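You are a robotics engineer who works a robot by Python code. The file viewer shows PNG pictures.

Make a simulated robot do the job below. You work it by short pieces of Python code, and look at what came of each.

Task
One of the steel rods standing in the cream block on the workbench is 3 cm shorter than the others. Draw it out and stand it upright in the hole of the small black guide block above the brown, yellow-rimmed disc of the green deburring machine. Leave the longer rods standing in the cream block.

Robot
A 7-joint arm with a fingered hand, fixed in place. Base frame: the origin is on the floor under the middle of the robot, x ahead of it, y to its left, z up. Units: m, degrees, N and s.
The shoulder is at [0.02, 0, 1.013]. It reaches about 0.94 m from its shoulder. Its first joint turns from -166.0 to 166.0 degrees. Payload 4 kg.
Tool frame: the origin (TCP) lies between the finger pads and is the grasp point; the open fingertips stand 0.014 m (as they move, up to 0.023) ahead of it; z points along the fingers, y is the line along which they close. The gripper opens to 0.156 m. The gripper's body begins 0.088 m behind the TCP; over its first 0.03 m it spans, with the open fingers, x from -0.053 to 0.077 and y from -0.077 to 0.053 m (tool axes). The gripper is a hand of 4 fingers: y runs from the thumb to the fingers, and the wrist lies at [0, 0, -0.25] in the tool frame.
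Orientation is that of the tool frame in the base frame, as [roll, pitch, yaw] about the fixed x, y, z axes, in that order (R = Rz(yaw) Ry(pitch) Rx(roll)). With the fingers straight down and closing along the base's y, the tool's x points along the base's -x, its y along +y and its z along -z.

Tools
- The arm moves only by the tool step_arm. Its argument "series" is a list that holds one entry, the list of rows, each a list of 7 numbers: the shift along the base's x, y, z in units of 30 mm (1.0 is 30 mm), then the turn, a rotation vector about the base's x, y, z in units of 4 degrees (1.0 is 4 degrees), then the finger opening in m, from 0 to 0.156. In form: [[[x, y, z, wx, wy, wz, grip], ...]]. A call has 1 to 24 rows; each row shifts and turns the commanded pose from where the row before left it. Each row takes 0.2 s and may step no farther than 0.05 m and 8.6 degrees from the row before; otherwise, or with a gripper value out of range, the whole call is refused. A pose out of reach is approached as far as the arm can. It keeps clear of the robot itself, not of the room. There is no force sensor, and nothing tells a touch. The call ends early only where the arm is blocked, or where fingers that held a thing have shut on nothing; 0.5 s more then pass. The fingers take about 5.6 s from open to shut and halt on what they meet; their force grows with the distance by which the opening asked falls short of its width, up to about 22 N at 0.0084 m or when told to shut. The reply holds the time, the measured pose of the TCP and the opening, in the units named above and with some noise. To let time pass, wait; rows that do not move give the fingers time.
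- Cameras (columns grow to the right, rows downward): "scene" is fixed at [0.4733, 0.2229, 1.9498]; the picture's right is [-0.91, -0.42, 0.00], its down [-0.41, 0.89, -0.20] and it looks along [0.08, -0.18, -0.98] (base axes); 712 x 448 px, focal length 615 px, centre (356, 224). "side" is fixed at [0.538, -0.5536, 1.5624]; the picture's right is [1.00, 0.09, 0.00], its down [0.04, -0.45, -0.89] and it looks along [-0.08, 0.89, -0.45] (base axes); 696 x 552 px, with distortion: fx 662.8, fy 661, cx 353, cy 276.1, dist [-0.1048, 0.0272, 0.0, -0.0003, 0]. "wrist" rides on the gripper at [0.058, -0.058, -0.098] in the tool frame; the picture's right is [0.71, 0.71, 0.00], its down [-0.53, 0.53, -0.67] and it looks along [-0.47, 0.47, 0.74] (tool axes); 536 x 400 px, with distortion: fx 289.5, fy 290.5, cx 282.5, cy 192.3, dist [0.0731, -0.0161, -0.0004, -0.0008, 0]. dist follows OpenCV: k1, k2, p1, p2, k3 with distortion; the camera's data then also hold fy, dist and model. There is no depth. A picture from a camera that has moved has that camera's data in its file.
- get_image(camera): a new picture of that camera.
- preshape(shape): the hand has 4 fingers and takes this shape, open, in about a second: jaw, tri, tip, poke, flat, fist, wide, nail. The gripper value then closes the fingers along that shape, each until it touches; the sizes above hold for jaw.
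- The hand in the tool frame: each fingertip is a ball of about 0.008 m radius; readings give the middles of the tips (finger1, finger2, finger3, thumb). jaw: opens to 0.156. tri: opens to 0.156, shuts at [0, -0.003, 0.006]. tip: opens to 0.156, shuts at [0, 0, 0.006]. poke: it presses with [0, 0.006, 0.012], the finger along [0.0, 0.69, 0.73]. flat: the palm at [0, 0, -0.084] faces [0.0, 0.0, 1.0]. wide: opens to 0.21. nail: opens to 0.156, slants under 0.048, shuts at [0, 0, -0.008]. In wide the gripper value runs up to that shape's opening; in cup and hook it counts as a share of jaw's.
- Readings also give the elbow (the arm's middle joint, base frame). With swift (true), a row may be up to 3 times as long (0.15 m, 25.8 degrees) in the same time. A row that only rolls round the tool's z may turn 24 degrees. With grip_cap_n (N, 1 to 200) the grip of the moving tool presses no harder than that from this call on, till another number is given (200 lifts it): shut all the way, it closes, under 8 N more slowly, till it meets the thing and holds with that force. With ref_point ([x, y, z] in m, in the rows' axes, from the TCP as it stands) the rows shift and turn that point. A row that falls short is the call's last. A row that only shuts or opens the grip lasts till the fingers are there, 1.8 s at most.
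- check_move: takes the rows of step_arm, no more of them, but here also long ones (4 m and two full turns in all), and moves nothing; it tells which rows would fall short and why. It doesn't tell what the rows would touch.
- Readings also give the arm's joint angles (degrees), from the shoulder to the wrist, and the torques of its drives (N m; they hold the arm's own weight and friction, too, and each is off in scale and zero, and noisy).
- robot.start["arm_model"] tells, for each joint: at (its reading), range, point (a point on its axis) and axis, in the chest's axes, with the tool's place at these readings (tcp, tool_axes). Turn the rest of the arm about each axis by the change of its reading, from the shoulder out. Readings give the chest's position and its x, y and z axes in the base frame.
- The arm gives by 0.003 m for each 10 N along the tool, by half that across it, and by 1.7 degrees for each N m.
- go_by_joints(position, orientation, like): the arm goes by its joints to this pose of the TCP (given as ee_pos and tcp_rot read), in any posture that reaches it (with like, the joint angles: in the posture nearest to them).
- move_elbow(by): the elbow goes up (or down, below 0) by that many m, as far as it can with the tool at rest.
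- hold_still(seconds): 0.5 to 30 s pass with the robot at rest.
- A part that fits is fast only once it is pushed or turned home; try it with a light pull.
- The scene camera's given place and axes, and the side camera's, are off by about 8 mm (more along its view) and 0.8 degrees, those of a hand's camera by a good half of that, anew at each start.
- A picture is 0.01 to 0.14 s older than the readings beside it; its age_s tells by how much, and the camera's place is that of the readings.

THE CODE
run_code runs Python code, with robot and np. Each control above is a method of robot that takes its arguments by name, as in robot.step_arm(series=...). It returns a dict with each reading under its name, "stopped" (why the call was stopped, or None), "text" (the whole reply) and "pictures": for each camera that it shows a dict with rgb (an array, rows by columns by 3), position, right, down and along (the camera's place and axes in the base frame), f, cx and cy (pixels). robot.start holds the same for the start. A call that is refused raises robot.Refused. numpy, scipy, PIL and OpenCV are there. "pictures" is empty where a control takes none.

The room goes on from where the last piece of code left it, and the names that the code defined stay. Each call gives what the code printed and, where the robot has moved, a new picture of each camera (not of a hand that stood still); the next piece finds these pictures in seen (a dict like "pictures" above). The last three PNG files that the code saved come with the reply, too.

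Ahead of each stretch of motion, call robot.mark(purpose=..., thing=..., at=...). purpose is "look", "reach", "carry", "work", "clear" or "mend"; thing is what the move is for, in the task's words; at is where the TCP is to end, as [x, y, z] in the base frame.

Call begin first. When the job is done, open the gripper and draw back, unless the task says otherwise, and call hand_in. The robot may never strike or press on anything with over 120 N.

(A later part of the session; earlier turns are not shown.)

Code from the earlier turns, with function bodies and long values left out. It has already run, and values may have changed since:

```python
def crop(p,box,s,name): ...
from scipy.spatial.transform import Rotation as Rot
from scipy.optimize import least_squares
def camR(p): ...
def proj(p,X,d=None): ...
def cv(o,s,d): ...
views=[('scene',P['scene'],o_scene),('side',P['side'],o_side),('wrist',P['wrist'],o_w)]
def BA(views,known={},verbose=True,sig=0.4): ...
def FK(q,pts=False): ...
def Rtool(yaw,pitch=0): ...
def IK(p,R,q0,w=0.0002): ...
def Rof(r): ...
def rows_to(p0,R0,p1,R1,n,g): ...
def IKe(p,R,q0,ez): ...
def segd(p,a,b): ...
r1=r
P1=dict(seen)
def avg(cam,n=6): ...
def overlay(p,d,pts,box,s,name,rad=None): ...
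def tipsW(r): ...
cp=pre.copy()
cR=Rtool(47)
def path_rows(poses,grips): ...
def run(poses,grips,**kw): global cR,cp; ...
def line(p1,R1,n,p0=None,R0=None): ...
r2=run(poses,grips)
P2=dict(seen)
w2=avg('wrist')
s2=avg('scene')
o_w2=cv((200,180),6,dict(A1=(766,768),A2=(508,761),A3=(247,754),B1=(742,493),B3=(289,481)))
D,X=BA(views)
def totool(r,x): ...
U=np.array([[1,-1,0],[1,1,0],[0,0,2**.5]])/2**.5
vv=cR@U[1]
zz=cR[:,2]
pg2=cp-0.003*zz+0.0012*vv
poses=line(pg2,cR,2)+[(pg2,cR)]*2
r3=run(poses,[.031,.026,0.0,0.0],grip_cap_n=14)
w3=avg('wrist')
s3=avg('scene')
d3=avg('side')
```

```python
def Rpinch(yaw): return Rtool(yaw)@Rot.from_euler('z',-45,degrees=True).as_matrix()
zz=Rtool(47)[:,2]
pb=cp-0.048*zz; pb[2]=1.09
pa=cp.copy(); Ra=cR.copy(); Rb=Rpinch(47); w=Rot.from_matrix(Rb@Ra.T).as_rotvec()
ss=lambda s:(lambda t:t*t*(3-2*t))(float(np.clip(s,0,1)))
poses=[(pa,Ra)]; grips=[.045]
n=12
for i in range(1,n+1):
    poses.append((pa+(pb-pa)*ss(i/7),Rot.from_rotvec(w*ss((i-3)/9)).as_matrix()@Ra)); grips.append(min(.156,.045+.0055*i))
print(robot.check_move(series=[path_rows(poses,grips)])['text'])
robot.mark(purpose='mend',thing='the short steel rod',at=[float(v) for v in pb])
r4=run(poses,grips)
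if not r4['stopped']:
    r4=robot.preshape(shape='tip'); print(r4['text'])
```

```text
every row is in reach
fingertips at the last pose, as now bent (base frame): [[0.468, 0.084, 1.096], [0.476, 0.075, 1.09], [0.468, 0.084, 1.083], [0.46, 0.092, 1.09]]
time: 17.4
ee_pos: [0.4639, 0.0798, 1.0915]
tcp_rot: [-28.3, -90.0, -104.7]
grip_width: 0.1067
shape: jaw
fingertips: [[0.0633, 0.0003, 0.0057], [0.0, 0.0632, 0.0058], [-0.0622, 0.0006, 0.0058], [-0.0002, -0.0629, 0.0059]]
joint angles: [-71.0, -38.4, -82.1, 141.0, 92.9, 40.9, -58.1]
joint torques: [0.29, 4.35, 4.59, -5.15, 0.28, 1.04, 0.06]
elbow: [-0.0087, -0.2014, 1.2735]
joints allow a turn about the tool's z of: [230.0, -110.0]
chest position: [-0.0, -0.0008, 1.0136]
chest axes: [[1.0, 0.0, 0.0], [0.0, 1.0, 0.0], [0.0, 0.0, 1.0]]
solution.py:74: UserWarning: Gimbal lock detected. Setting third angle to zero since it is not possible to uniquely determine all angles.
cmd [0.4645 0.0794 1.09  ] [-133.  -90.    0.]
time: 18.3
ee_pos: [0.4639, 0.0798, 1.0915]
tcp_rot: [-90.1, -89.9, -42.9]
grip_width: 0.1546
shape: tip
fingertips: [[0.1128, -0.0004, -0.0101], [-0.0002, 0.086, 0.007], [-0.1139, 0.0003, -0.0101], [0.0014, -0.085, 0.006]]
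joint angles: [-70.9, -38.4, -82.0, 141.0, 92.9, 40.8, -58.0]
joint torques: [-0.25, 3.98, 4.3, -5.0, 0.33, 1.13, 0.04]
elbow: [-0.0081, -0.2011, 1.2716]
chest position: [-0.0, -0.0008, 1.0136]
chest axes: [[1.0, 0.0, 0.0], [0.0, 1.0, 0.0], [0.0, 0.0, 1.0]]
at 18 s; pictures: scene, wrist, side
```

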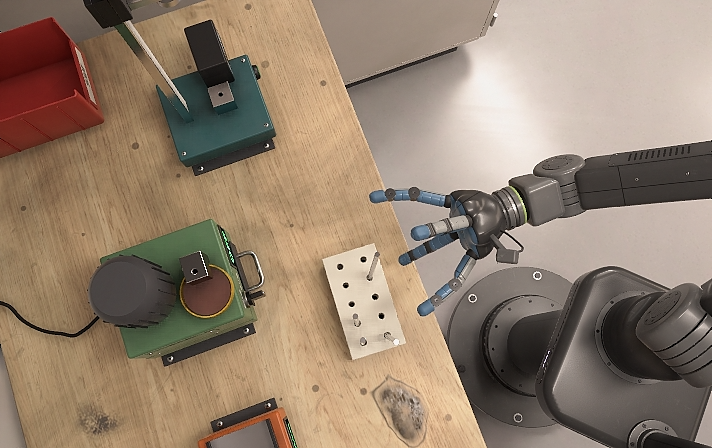

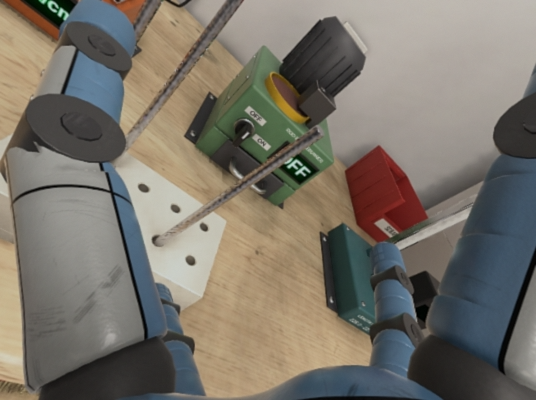

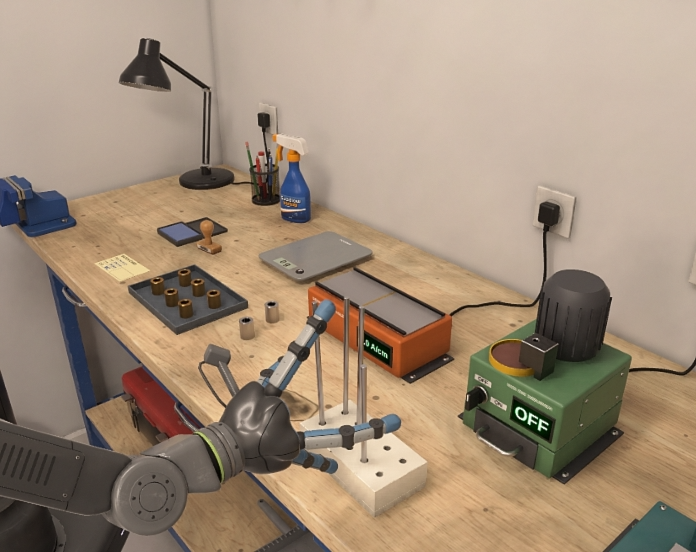

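```python
import warnings; warnings.filterwarnings('ignore')
w4=avg('wrist'); s4=avg('scene'); d4=avg('side')
crop(w4,(120,60,360,320),5,'a.png')
crop(d4,(300,280,440,520),5,'b.png')
crop(s4,(315,180,445,370),7,'c.png')
```

```text
at 18 s; pictures: a.png, b.png, c.png
```

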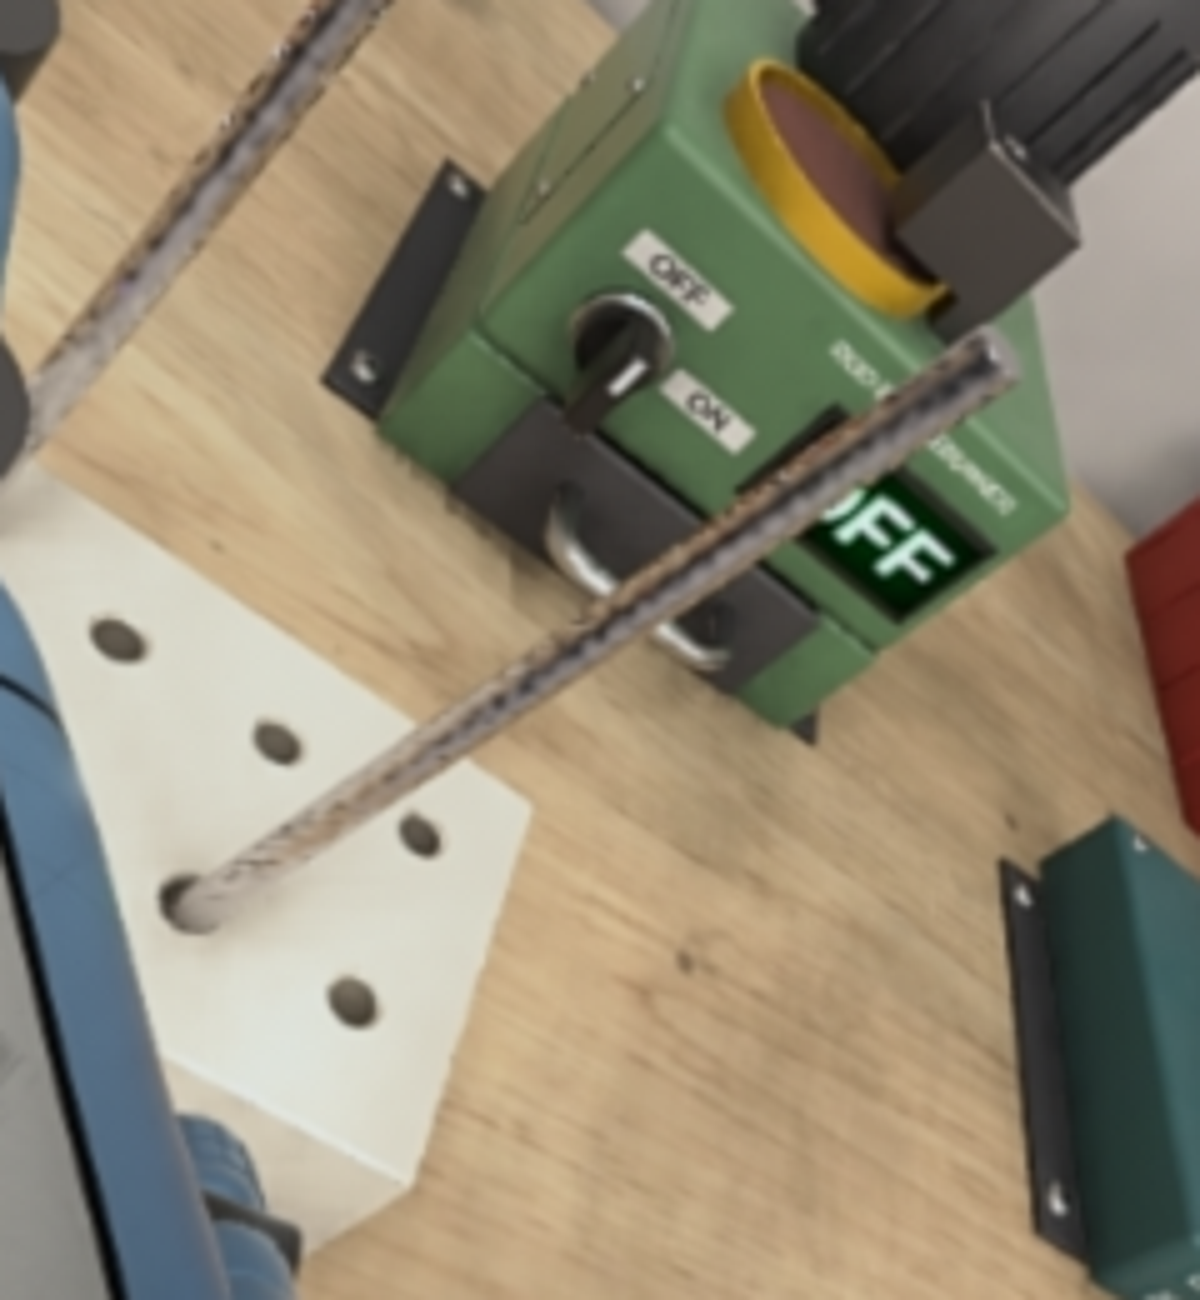

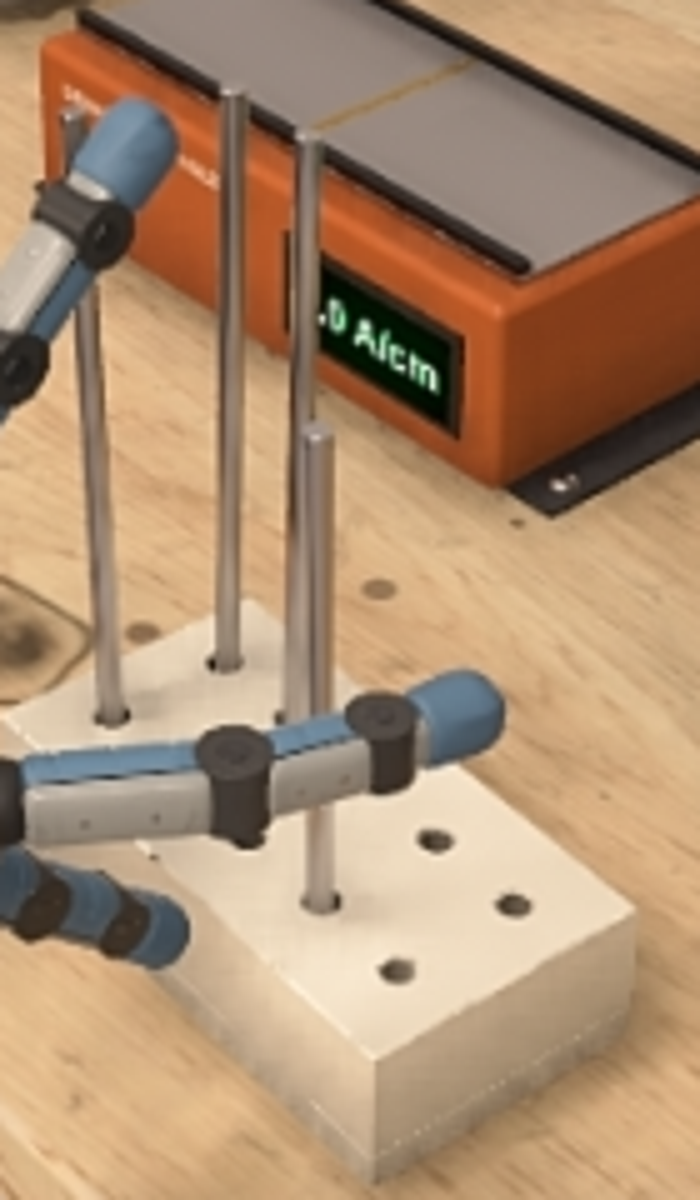

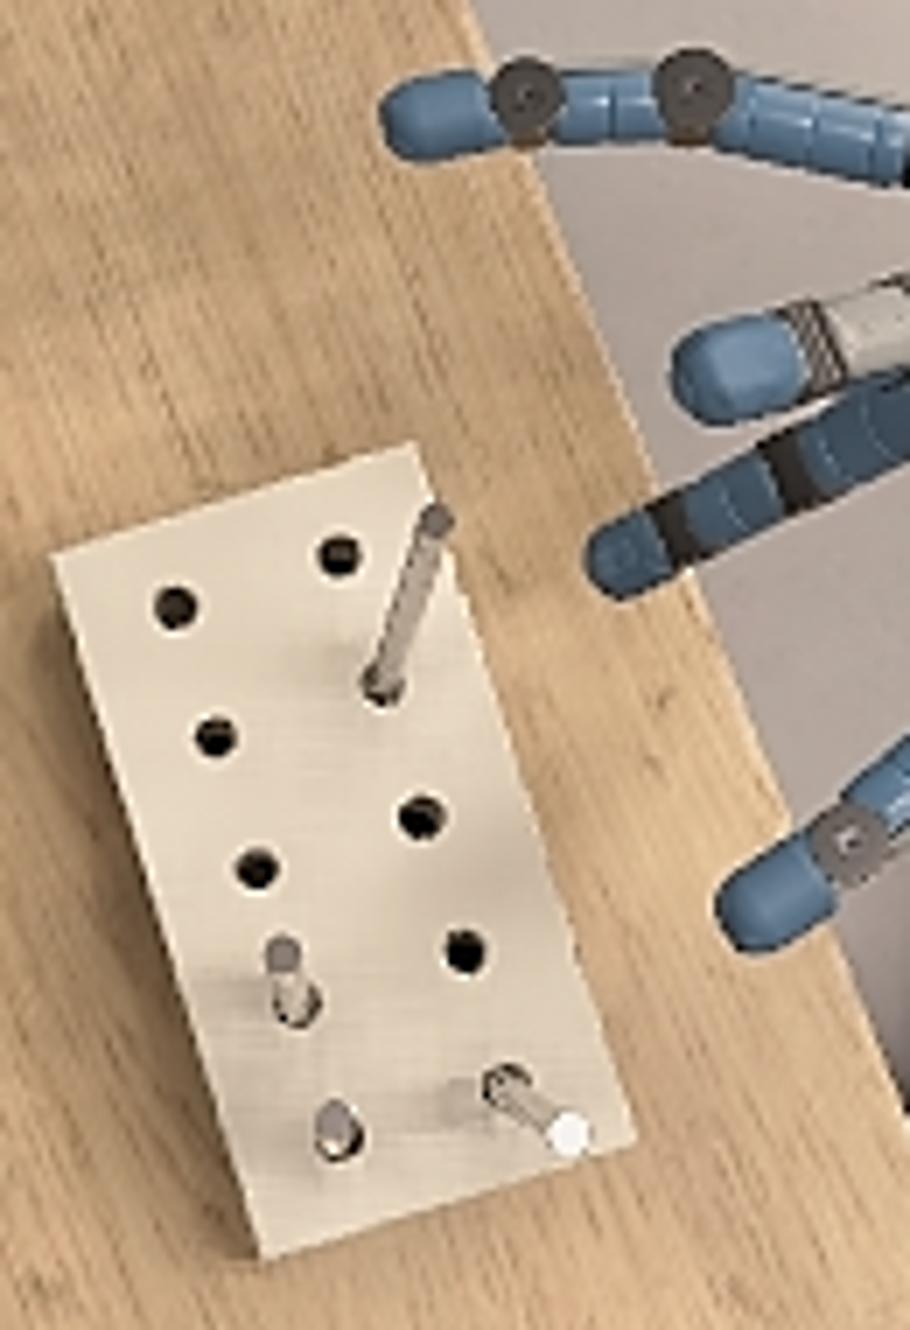

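```python
o_w4=cv((120,60),5,dict(nA1=(352,1002),nA2=(190,903),nB1=(419,835),nB2=(277,743),nB3=(118,640),ncA1=(412,1186),ncB1=(534,801),nt=(998,354),G=(1016,149),g1=(1080,242),g2=(993,143),g3=(986,102)))
o_d4=cv((300,280),5,dict(nA1=(397,971),nA2=(321,902),nB1=(513,905),nB2=(435,840),nB5=(224,663),nA5=(112,716),ncA1=(375,1060),ncB1=(636,910),nt=(319,431),f4_0=(142,133,1.0),f4_1=(472,706,1.0),f4_2=(160,930,1.0)))
o_s4=cv((315,180),7,dict(nA1=(339,555),nA2=(381,686),nB1=(175,607),nB2=(216,737),nB5=(339,1137),nA5=(506,1086),ncA1=(414,441),ncB1=(51,556),nt=(435,521),f4_0=(717,375,1.0),f4_1=(420,119,1.0),f4_2=(619,565,1.0),f4_3=(756,912,1.0)))
known={f'f4_{i}':t for i,t in enumerate(tipsW(r4))}
known.update({f'f1_{i}':t for i,t in enumerate(tipsW(r1))})
o_s1=cv((370,170),7,dict(f1_0=(174,216,1.),f1_1=(138,352,1.),f1_2=(360,877,1.),f1_3=(430,822,1.)))
views+= [('wrist',w4,o_w4),('side',d4,o_d4),('scene',s4,o_s4),('scene',P1['scene'],o_s1)]
def BA(views,known={},show=None,sig=0.35):
    names=sorted({k for _,_,o in views for k in o if k not in known})
    cams=['scene','side','wrist']; wi=[i for i,v in enumerate(views) if v[0]=='wrist']; off=18+6*len(wi)
    def unpack(x):
        D={c:x[6*i:6*i+6] for i,c in enumerate(cams)}
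        E={j:x[18+6*i:24+6*i] for i,j in enumerate(wi)}
        X={n:x[off+3*i:off+3+3*i] for i,n in enumerate(names)}; X.update(known)
        return D,E,X
    def res(x):
        D,E,X=unpack(x); r=[]
        for j,(c,p,o) in enumerate(views):
            ks=list(o)
            e=(proj(p,np.array([X[k] for k in ks]),D[c]+E.get(j,0))-np.array([o[k][:2] for k in ks]))/np.array([[o[k][2] if len(o[k])>2 else sig] for k in ks])
            r.append(e.ravel())
        for c in cams: r.append(D[c]/((0.55 if c=='wrist' else 1)*np.array([.004,.004,.008,.008,.008,.008])))
        for j in E: r.append(E[j]/np.array([.0004]*3+[.0015]*3))
        return np.concatenate(r)
    x0=np.concatenate([np.zeros(off)]+[X.get(n,[0.6,0.15,1.0]) for n in names])
    s=least_squares(res,x0,x_scale=0.01,loss='soft_l1',f_scale=2)
    D,E,Xn=unpack(s.x); sd=np.sqrt(np.diag(np.linalg.inv(s.jac.T@s.jac)))
    print('cost',s.cost,len(s.fun))
    for c in cams: print(c,np.round(D[c][:3]*1000,1),np.round(np.degrees(D[c][3:]),2))
    for i,n in enumerate(names):
        if show is None or show(n): print(n,np.round(Xn[n],4),np.round(sd[off+3*i:off+3+3*i]*1000,1))
    return D,Xn,E
def cv(o,s,d): return {k:(o[0]+v[0]/s,o[1]+v[1]/s,*v[2:]) for k,v in d.items()}
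for o in (o_d4,o_s4,o_s1):
    for k in o:
        if k[0]=='f': o[k]=(*o[k][:2],0.9)
D,X,E=BA(views,known,lambda n:n[0] in 'nGg' or n in('A2','tA2'))
print('top',totool(r4,X['nt']),'hole',totool(r4,X['nA2']))
```

```text
cost 55.81216303414659 306
scene [1.5 7.8 2.1] [-0.11  0.06  0.04]
side [-4.5  1.6  8.6] [0.05 0.33 0.15]
wrist [-1.4 -0.1 -7.3] [ 0.43 -0.22  0.  ]
A2 [0.4998 0.1224 0.9468] [0.5 0.6 0.9]
G [0.7212 0.2269 1.0772] [0.9 0.8 0.7]
g1 [0.7279 0.1981 1.0763] [0.9 0.8 0.7]
g2 [0.7015 0.2243 1.0764] [0.9 0.8 0.7]
g3 [0.7228 0.2458 1.0767] [1.  0.9 0.7]
g4 [0.75   0.2195 1.0764] [1.  0.9 0.7]
nA1 [0.5166 0.0933 0.9462] [0.6 0.6 0.8]
nA2 [0.4954 0.1171 0.9469] [0.5 0.6 0.8]
nA5 [0.4313 0.1886 0.9471] [0.6 0.8 1.1]
nB1 [0.5463 0.1203 0.9463] [0.6 0.6 0.8]
nB2 [0.5248 0.1438 0.9466] [0.6 0.6 0.9]
nB3 [0.9468 0.5134 0.3626] [9.44128382e+07 7.36762338e+07 1.24340911e+08]
nB5 [0.4611 0.2149 0.9472] [0.6 0.8 1.1]
ncA1 [0.5124 0.0612 0.9465] [0.6 0.5 0.8]
ncB1 [0.5786 0.1215 0.9468] [0.7 0.6 0.9]
nt [0.4947 0.1012 1.1087] [0.5 0.5 0.6]
tA2 [0.4998 0.1189 1.1095] [0.5 0.5 0.6]
top [0.01721768 0.00790509 0.03659888] hole [-0.14457605 -0.00218509  0.04877613]
at 18 s; pictures: none, as the robot has not moved
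```

```python
rb=X['nA2']+np.array([0,-.0014,0]); rt=X['nt']; ax=(rt-rb)/np.linalg.norm(rt-rb)
Rl=Rot.from_rotvec(np.cross([0,0,1],ax)).as_matrix(); Rg=Rl@Rpinch(47)
pg=rt-0.020*ax-0.007*Rg[:,2]-np.array([-.0003,.0002,.001])
poses=line(pg,Rg,18); grips=np.linspace(.14,.022,18)
robot.mark(purpose='reach',thing='the short steel rod',at=[float(v) for v in pg])
r5=run(poses,grips)
w5=avg('wrist'); s5=avg('scene'); d5=avg('side')
print('top',totool(r5,X['nt']),'hole',totool(r5,rb))
overlay(w5,D['wrist'],list(tipsW(r5))+[rt],(150,90,400,310),4,'a.png',.008)
overlay(d5,D['side'],tipsW(r5),(320,330,410,470),8,'b.png',.008)
overlay(s5,D['scene'],tipsW(r5),(335,215,415,295),12,'c.png',.008)
```

```text
time: 24.5
ee_pos: [0.4893, 0.0978, 1.088]
tcp_rot: [-38.0, -85.1, -94.9]
grip_width: 0.0211
shape: tip
fingertips: [[0.1067, -0.0004, -0.0051], [0.0, 0.019, 0.0064], [-0.1139, 0.0003, -0.0101], [0.0, -0.0186, 0.0061]]
joint angles: [-83.7, -40.6, -90.4, 138.4, 101.3, 42.0, -65.6]
joint torques: [-0.3, 5.27, 4.93, -4.5, 0.26, 1.23, 0.04]
elbow: [0.0342, -0.2156, 1.2604]
joints allow a turn about the tool's z of: [260.0, -110.0]
chest position: [-0.0, -0.0008, 1.0136]
chest axes: [[1.0, 0.0, 0.0], [0.0, 1.0, 0.0], [0.0, 0.0, 1.0]]
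cmd [0.4903 0.0977 1.0873] [-40.18 -84.85 -92.82]
top [0.02030341 0.00056517 0.00749156] hole [-0.14212729 -0.00029282  0.00772977]
at 24 s; pictures: scene, wrist, side, a.png, b.png, c.png
```

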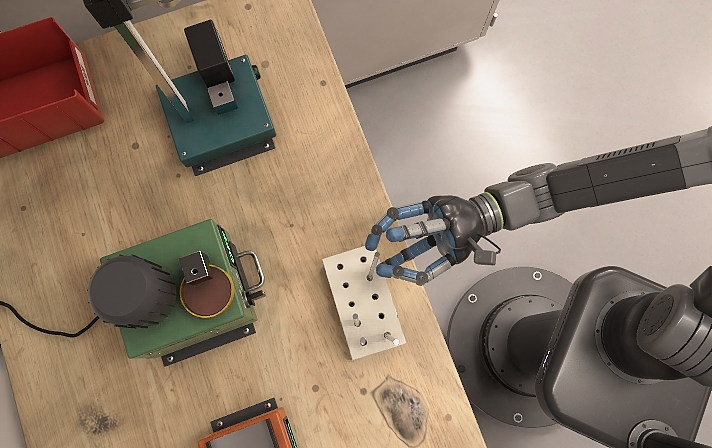

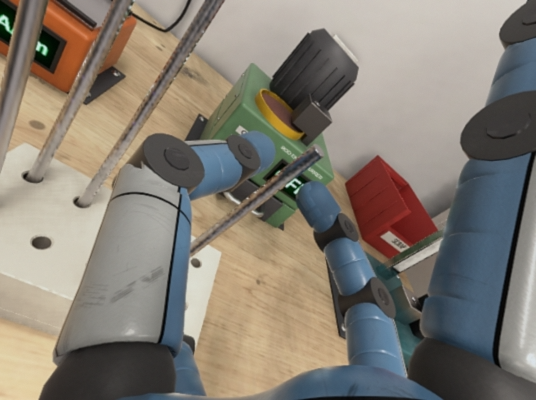

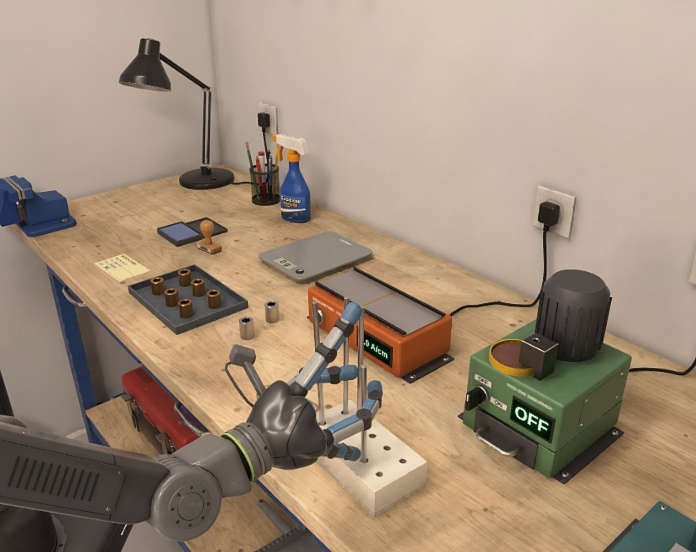

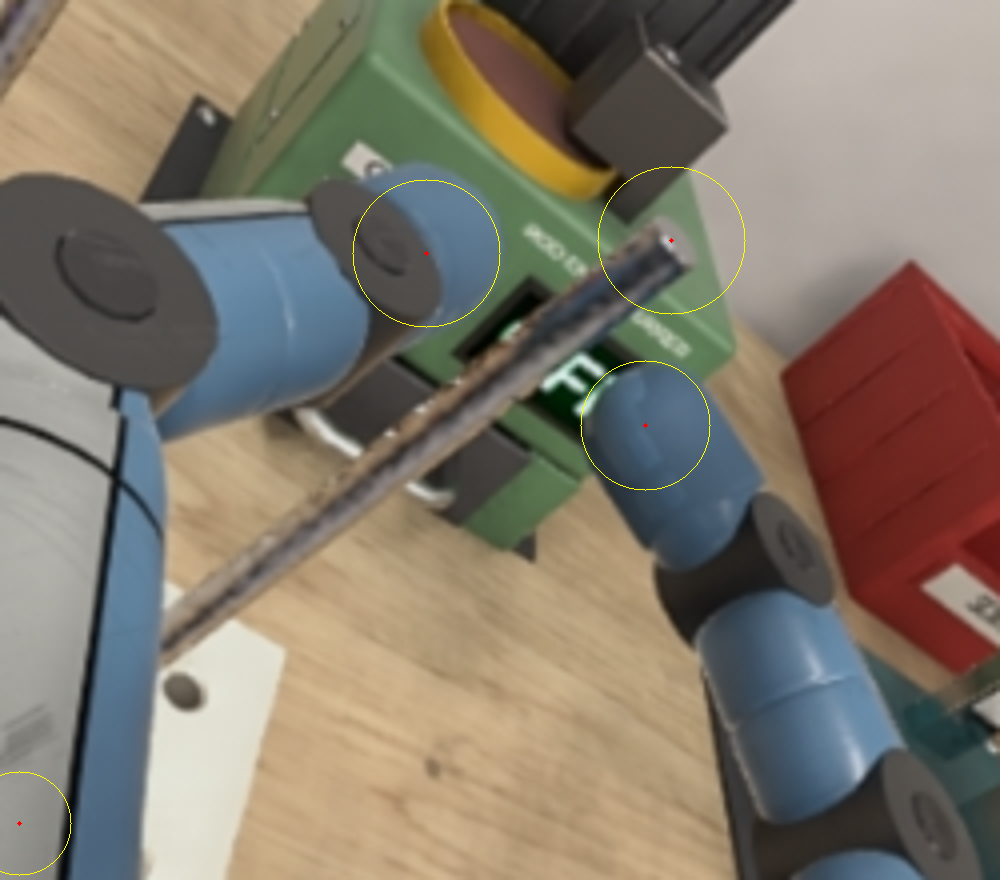

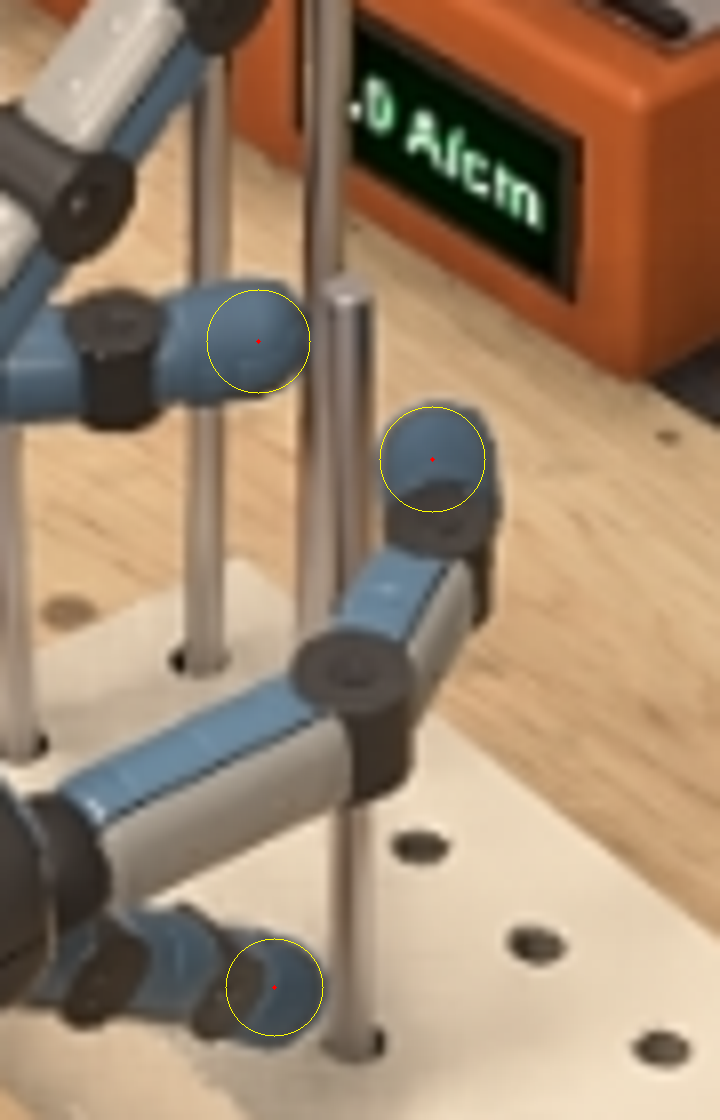

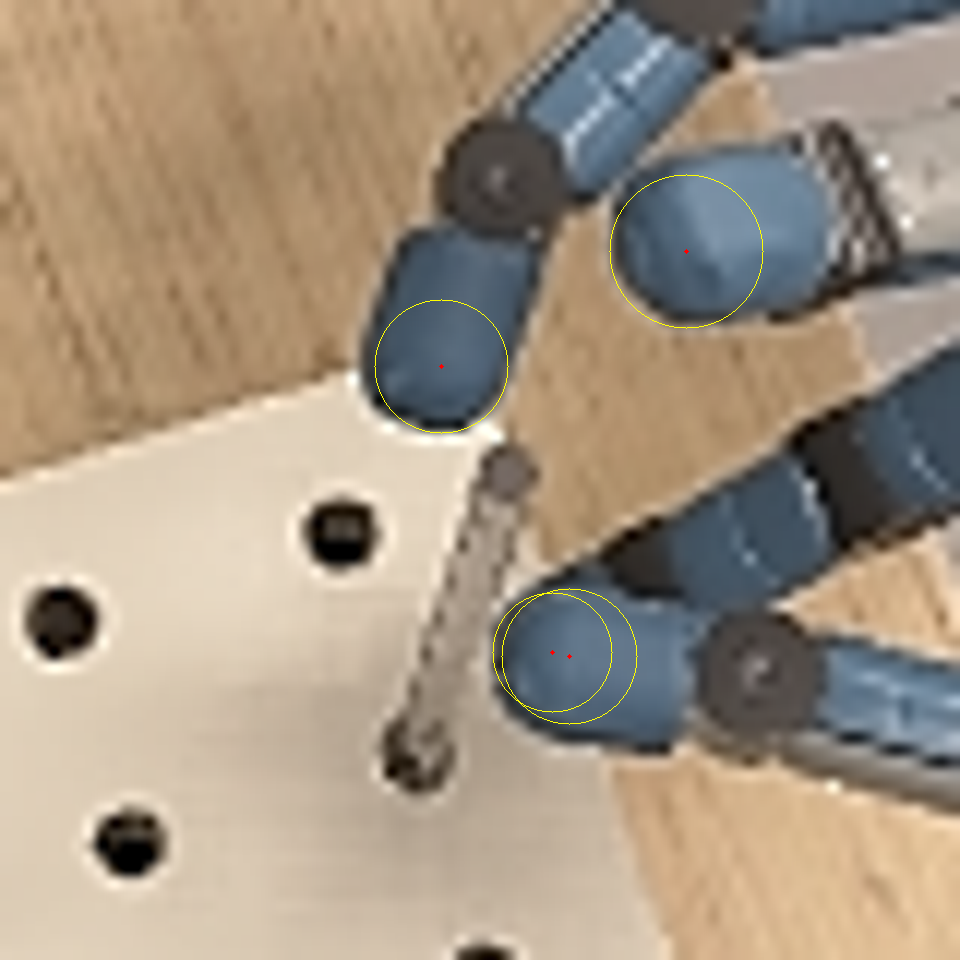

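```python
r6=run([(cp,cR)],[0.0],grip_cap_n=6)
w6=avg('wrist',3); s6=avg('scene',3); d6=avg('side',3); w6b=avg('wrist',3)
overlay(w6,D['wrist'],list(tipsW(r6))+[rt],(200,110,370,260),6,'a.png',.008)
overlay(w6b,D['wrist'],list(tipsW(r6))+[rt],(200,110,370,260),6,'b.png',.008)
overlay(s6,D['scene'],tipsW(r6),(335,215,415,295),12,'c.png',.008)
```

```text
time: 26.2
ee_pos: [0.4891, 0.0978, 1.0878]
tcp_rot: [-38.8, -85.2, -93.9]
grip_width: 0.0014
shape: tip
fingertips: [[0.1019, -0.0001, -0.0016], [-0.0001, 0.0103, 0.0073], [-0.1032, 0.0006, -0.0021], [0.0, -0.0087, 0.0056]]
joint angles: [-83.6, -40.5, -90.3, 138.4, 101.1, 41.9, -65.4]
joint torques: [0.19, 5.63, 5.16, -4.88, 0.27, 1.23, 0.06]
elbow: [0.0334, -0.2146, 1.2587]
joints allow a turn about the tool's z of: [260.0, -110.0]
chest position: [-0.0, -0.0008, 1.0136]
chest axes: [[1.0, 0.0, 0.0], [0.0, 1.0, 0.0], [0.0, 0.0, 1.0]]
cmd [0.4903 0.0977 1.0873] [-40.18 -84.85 -92.82]
at 26 s; pictures: scene, wrist, side, a.png, b.png, c.png
```

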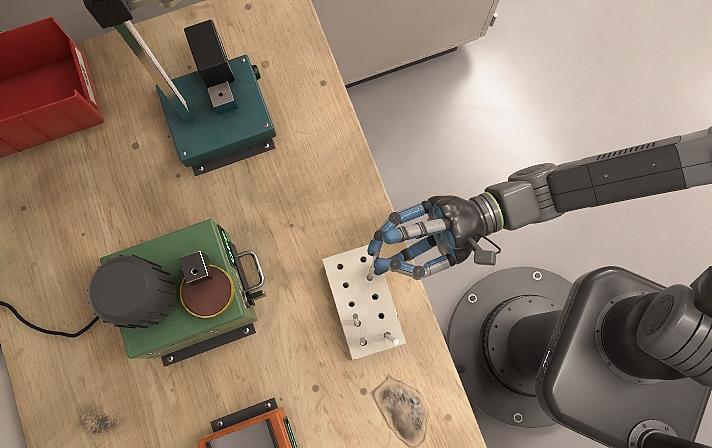

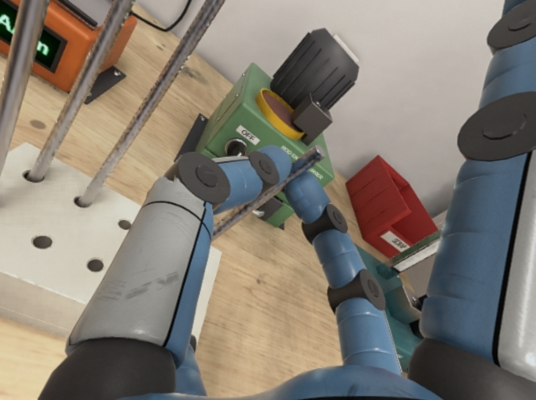

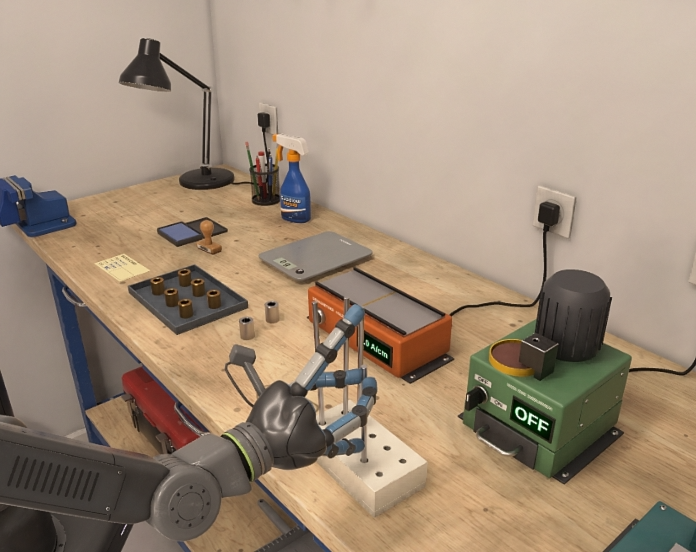

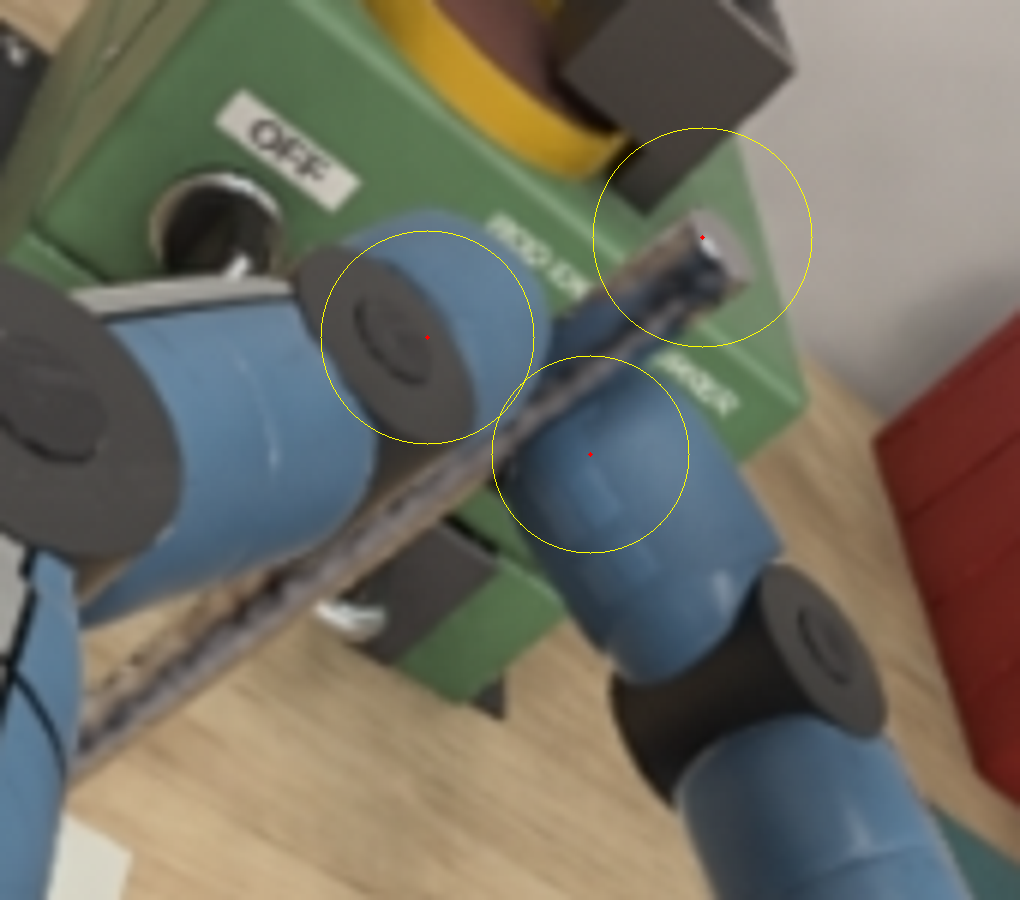

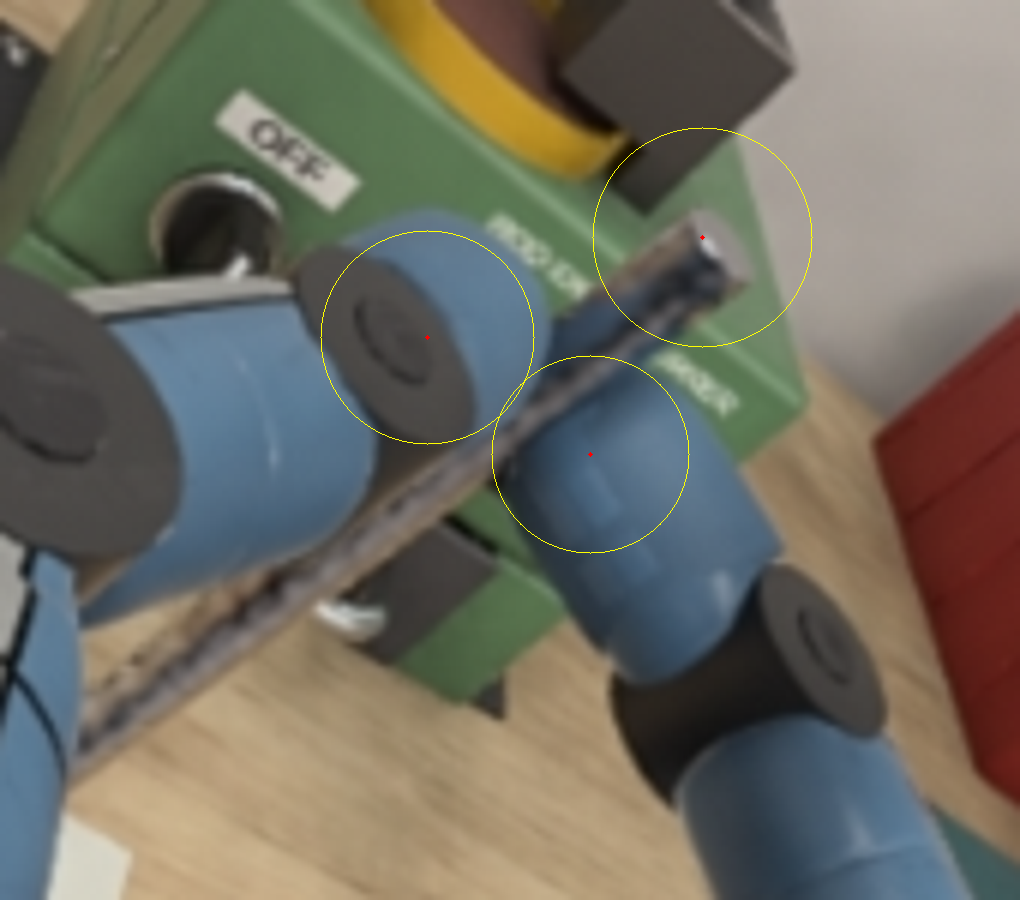

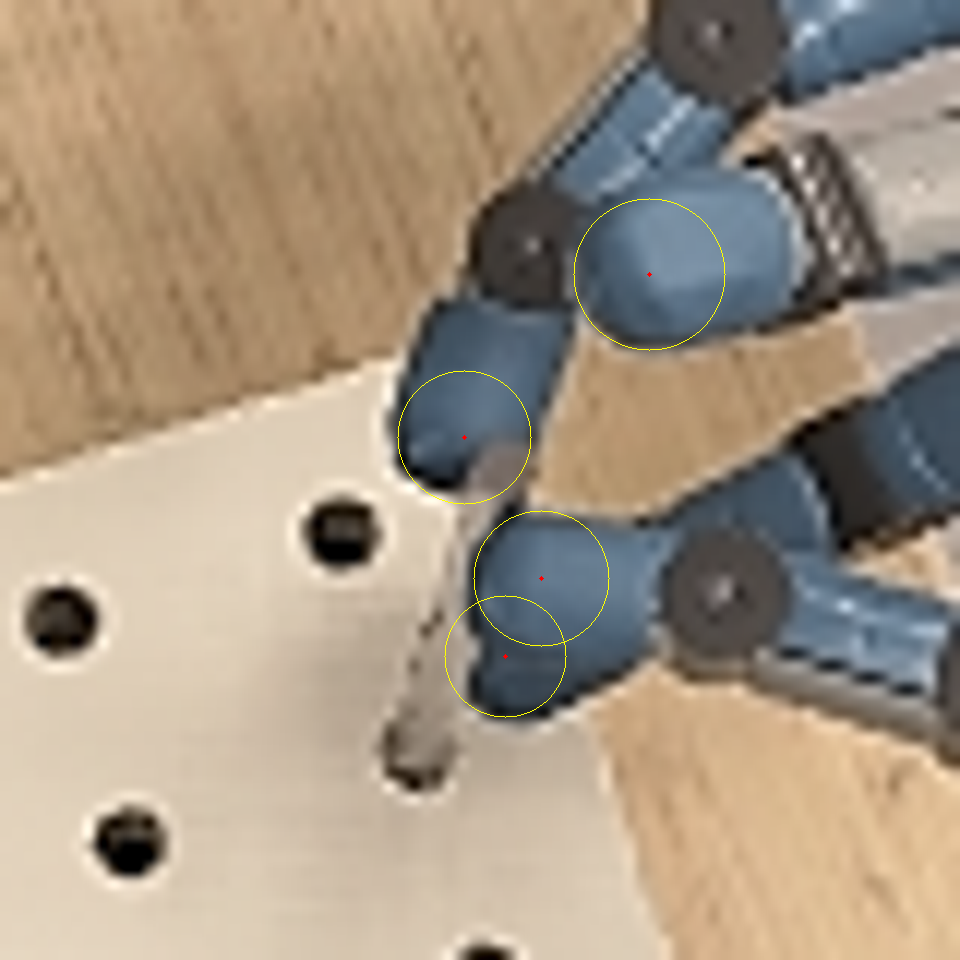

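```python
def Rpinch(yaw,pitch=0): return Rtool(yaw,pitch)@Rot.from_euler('z',-45,degrees=True).as_matrix()
Ru=Rpinch(47,1.1); offs=np.array(r6['ee_pos'])-cp
pu=np.array([X['nA2'][0],X['nA2'][1],1.104])-Ru@np.array([0,.0008,.007])-offs
robot.mark(purpose='work',thing='the short steel rod',at=[float(pu[0]),float(pu[1]),1.15])
r7=run(line(pu,Ru,6),[0.0]*6)
w7=avg('wrist',3); s7=avg('scene',3); d7=avg('side',3)
overlay(w7,D['wrist'],list(tipsW(r7)),(200,110,370,260),6,'a.png',.008)
overlay(d7,D['side'],tipsW(r7),(320,330,410,480),8,'b.png',.008)
overlay(s7,D['scene'],tipsW(r7),(335,215,415,295),12,'c.png',.008)
```

```text
time: 27.8
ee_pos: [0.4895, 0.1125, 1.104]
tcp_rot: [-176.3, -89.1, 43.6]
grip_width: 0.0
shape: tip
fingertips: [[0.1115, 0.0, -0.0088], [0.0008, 0.0069, 0.0061], [-0.1114, -0.0001, -0.0084], [0.0004, -0.0048, 0.0052]]
joint angles: [-78.7, -36.1, -81.4, 137.3, 100.1, 37.1, -59.9]
joint torques: [0.47, 4.28, 4.54, -5.57, 0.22, 1.07, 0.07]
elbow: [0.0217, -0.192, 1.2775]
joints allow a turn about the tool's z of: [310.0, -110.0]
chest position: [-0.0, -0.0008, 1.0136]
chest axes: [[1.0, 0.0, 0.0], [0.0, 1.0, 0.0], [0.0, 0.0, 1.0]]
stopped in row 6: the held thing left the tool; the commanded pose is now the measured one
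cmd [0.4912 0.1124 1.1036] [-180.   -88.9   47. ]
at 28 s; pictures: scene, wrist, side, a.png, b.png, c.png
```

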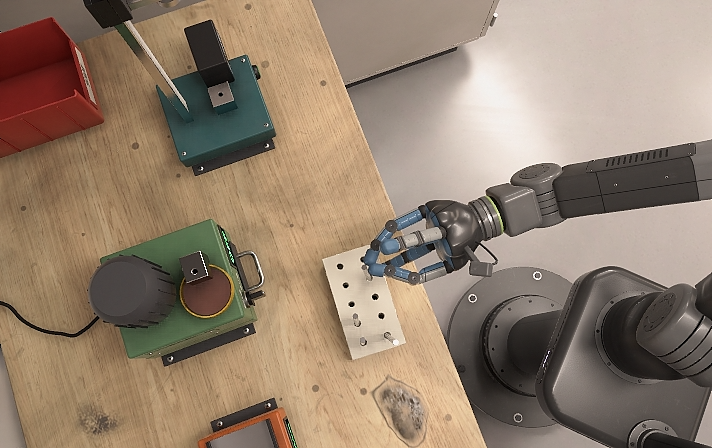

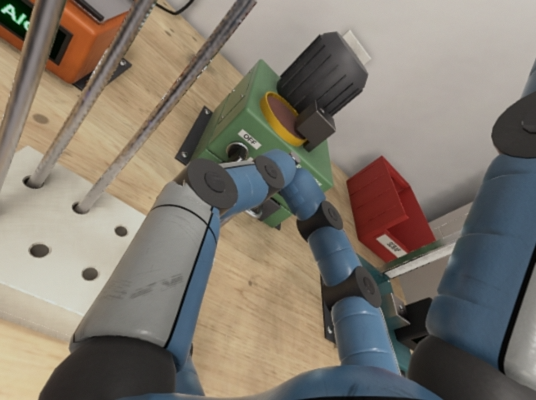

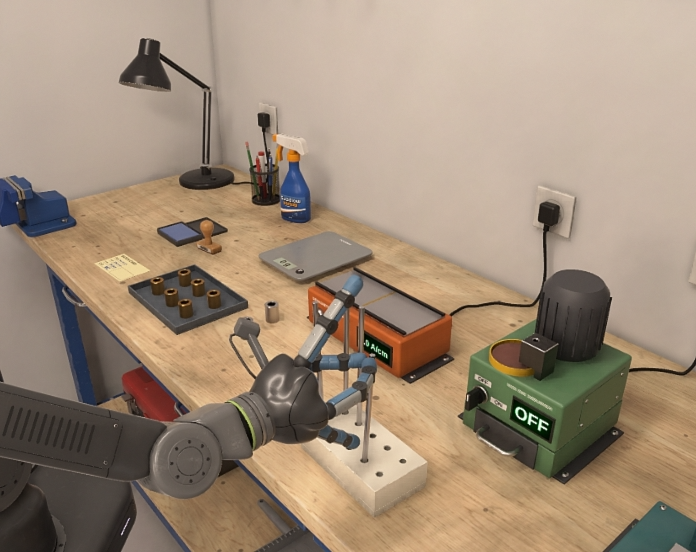

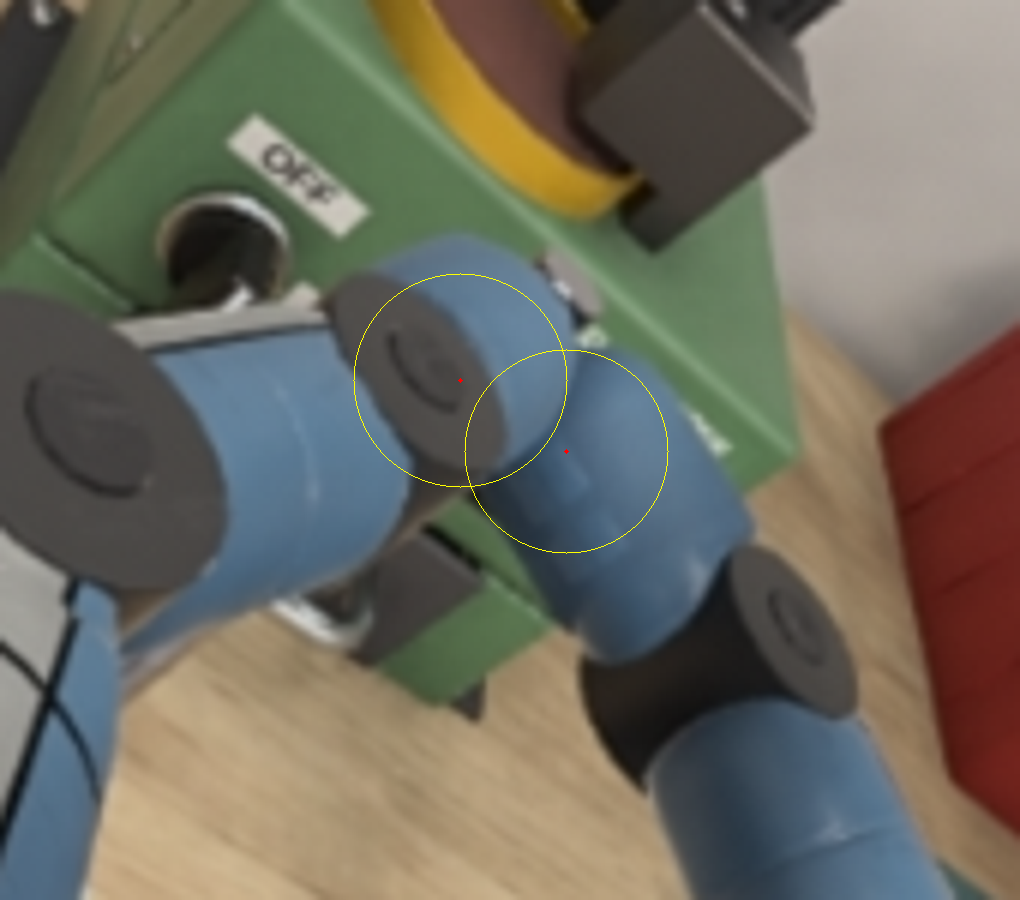

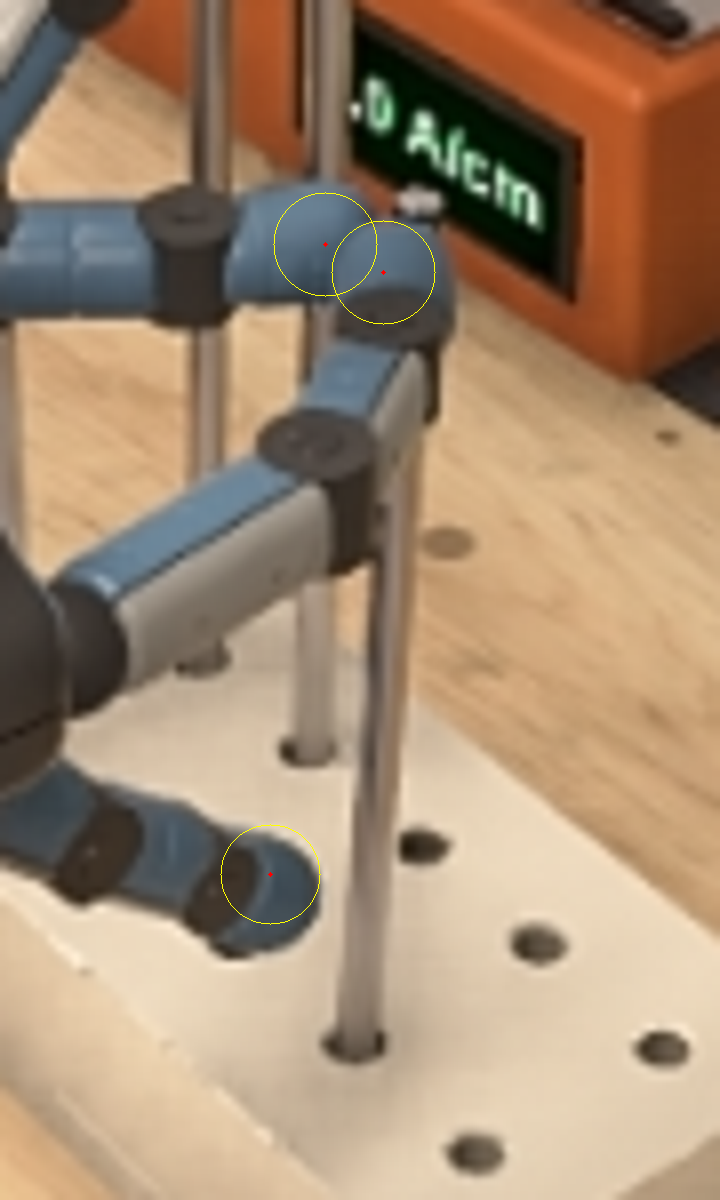

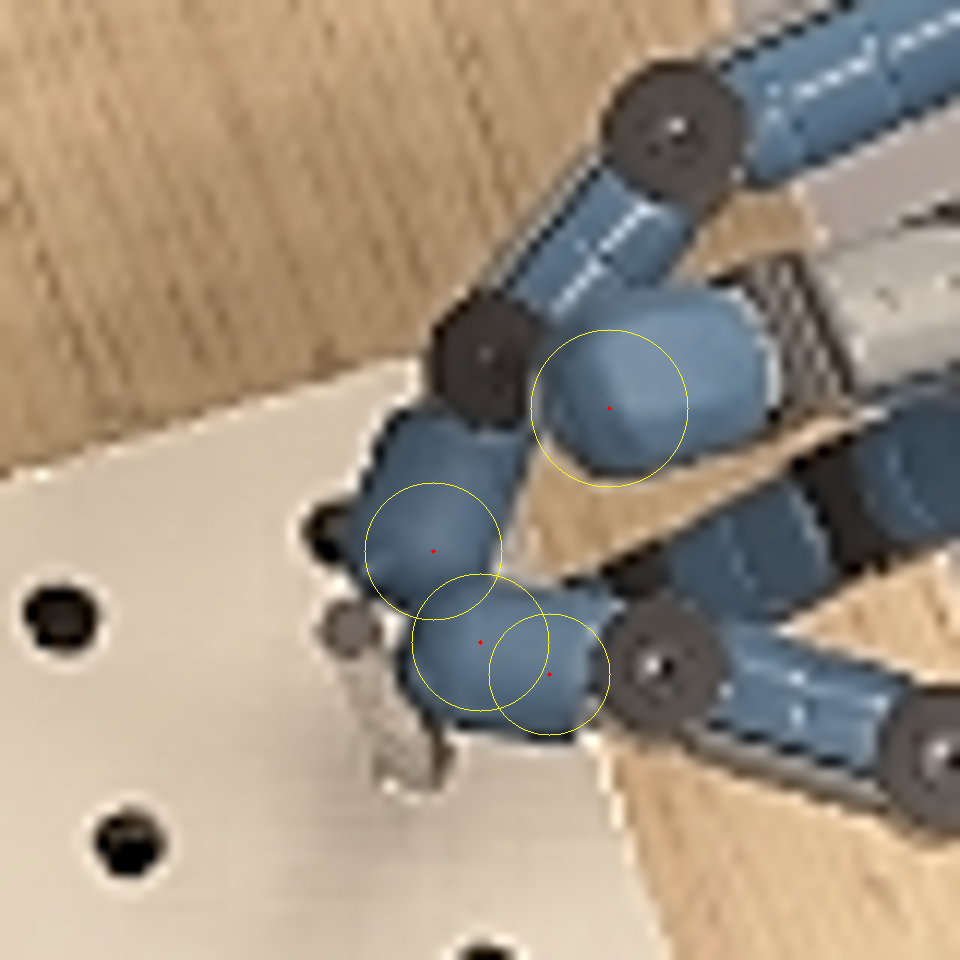

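```python
def tri(obs,x0=(.5,.12,1.1)):
    s=least_squares(lambda x:np.concatenate([proj(p,x,D[c])[0]-np.array(uv) for c,p,uv in obs]),x0,x_scale=.01); print('tri',np.round(s.x,4),'res',np.round(s.fun,2)); return s.x
def zc(o,s,uv): return (o[0]+uv[0]/s,o[1]+uv[1]/s)
def onz(c,p,uv,z):
    s=least_squares(lambda x:proj(p,[x[0],x[1],z],D[c])[0]-np.array(uv),[.5,.15]); return np.array([*s.x,z])
rt=tri([('wrist',w7,zc((200,110),6,(572,284))),('side',d7,zc((320,330),8,(420,199))),('scene',s7,zc((335,215),12,(351,628)))])
print(totool(r7,rt), rt-X['nA2'])
crop(s7,(315,220,445,370),7,'c.png')
for yaw,pt in [(47,12),(35,12),(60,12)]:
  for sw in [30,40]:
    R=Rpinch(yaw,pt); q=np.array(r7['joint angles'])
    for nm,p in [('grasp',np.array([.504,.125,1.085])),('up',np.array([.504,.125,1.16])),('over',np.array([.724,.23,1.27])),('in',np.array([.724,.23,1.21]))]:
        q,e=IKe(p,R,q,sw); print(yaw,sw,nm,np.round(q),round(e,4))
```

```text
tri [0.5036 0.125  1.1103] res [-0.1   0.13 -0.   -0.41 -0.09 -0.15]
[0.00663639 0.0019019  0.01860084] [0.00820357 0.00781593 0.16341425]
47 30 grasp [-78. -29. -78. 133.  91.  31. -44.] 0.0
47 30 up [-67. -29. -63. 127.  75.  30. -20.] 0.0
47 30 over [-154.  -33. -128.   65.   35.   30.   27.] 0.0
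47 30 in [-151.  -34. -127.   75.   48.   25.   11.] 0.0
47 40 grasp [-82. -38. -78. 133.  85.  22. -43.] 0.0
47 40 up [-74. -37. -65. 127.  63.  22. -13.] 0.0
47 40 over [-149.  -38. -115.   65.   18.   28.   36.] 0.0
47 40 in [-146.  -40. -115.   75.   29.   21.   22.] 0.0
35 30 grasp [-73. -30. -66. 140. 129.  21. -74.] 0.0
35 30 up [-62. -32. -51. 133.  99.  13. -38.] 0.0
35 30 over [-151.  -30. -120.   74.  189.  -15. -125.] 0.0
35 30 in [-148.  -31. -120.   82.  212.   -7. -151.] 0.0
35 40 grasp [-79. -39. -69. 140. 146.  15. -96.] 0.0
35 40 up [-71. -39. -56. 133. 108.   4. -52.] 0.0
35 40 over [-146.  -35. -108.   74.  159.  -15. -103.] 0.0
35 40 in [-143.  -38. -109.   82.  154.   -7.  -99.] 0.0
60 30 grasp [-91. -28. -94. 124.  71.  45. -32.] 0.0
60 30 up [-80. -27. -80. 118.  64.  47. -17.] 0.0
60 30 over [-162.  -41. -137.   49.   41.   50.   20.] 0.0
60 30 in [-158.  -41. -135.   61.   48.   45.    9.] 0.0
60 40 grasp [-91. -38. -89. 124.  62.  37. -27.] 0.0
60 40 up [-84. -35. -78. 118.  54.  40. -11.] 0.0
60 40 over [-158.  -44. -125.   49.   29.   48.   25.] 0.0
60 40 in [-153.  -45. -123.   61.   35.   42.   14.] 0.0
at 28 s; pictures: c.png
```

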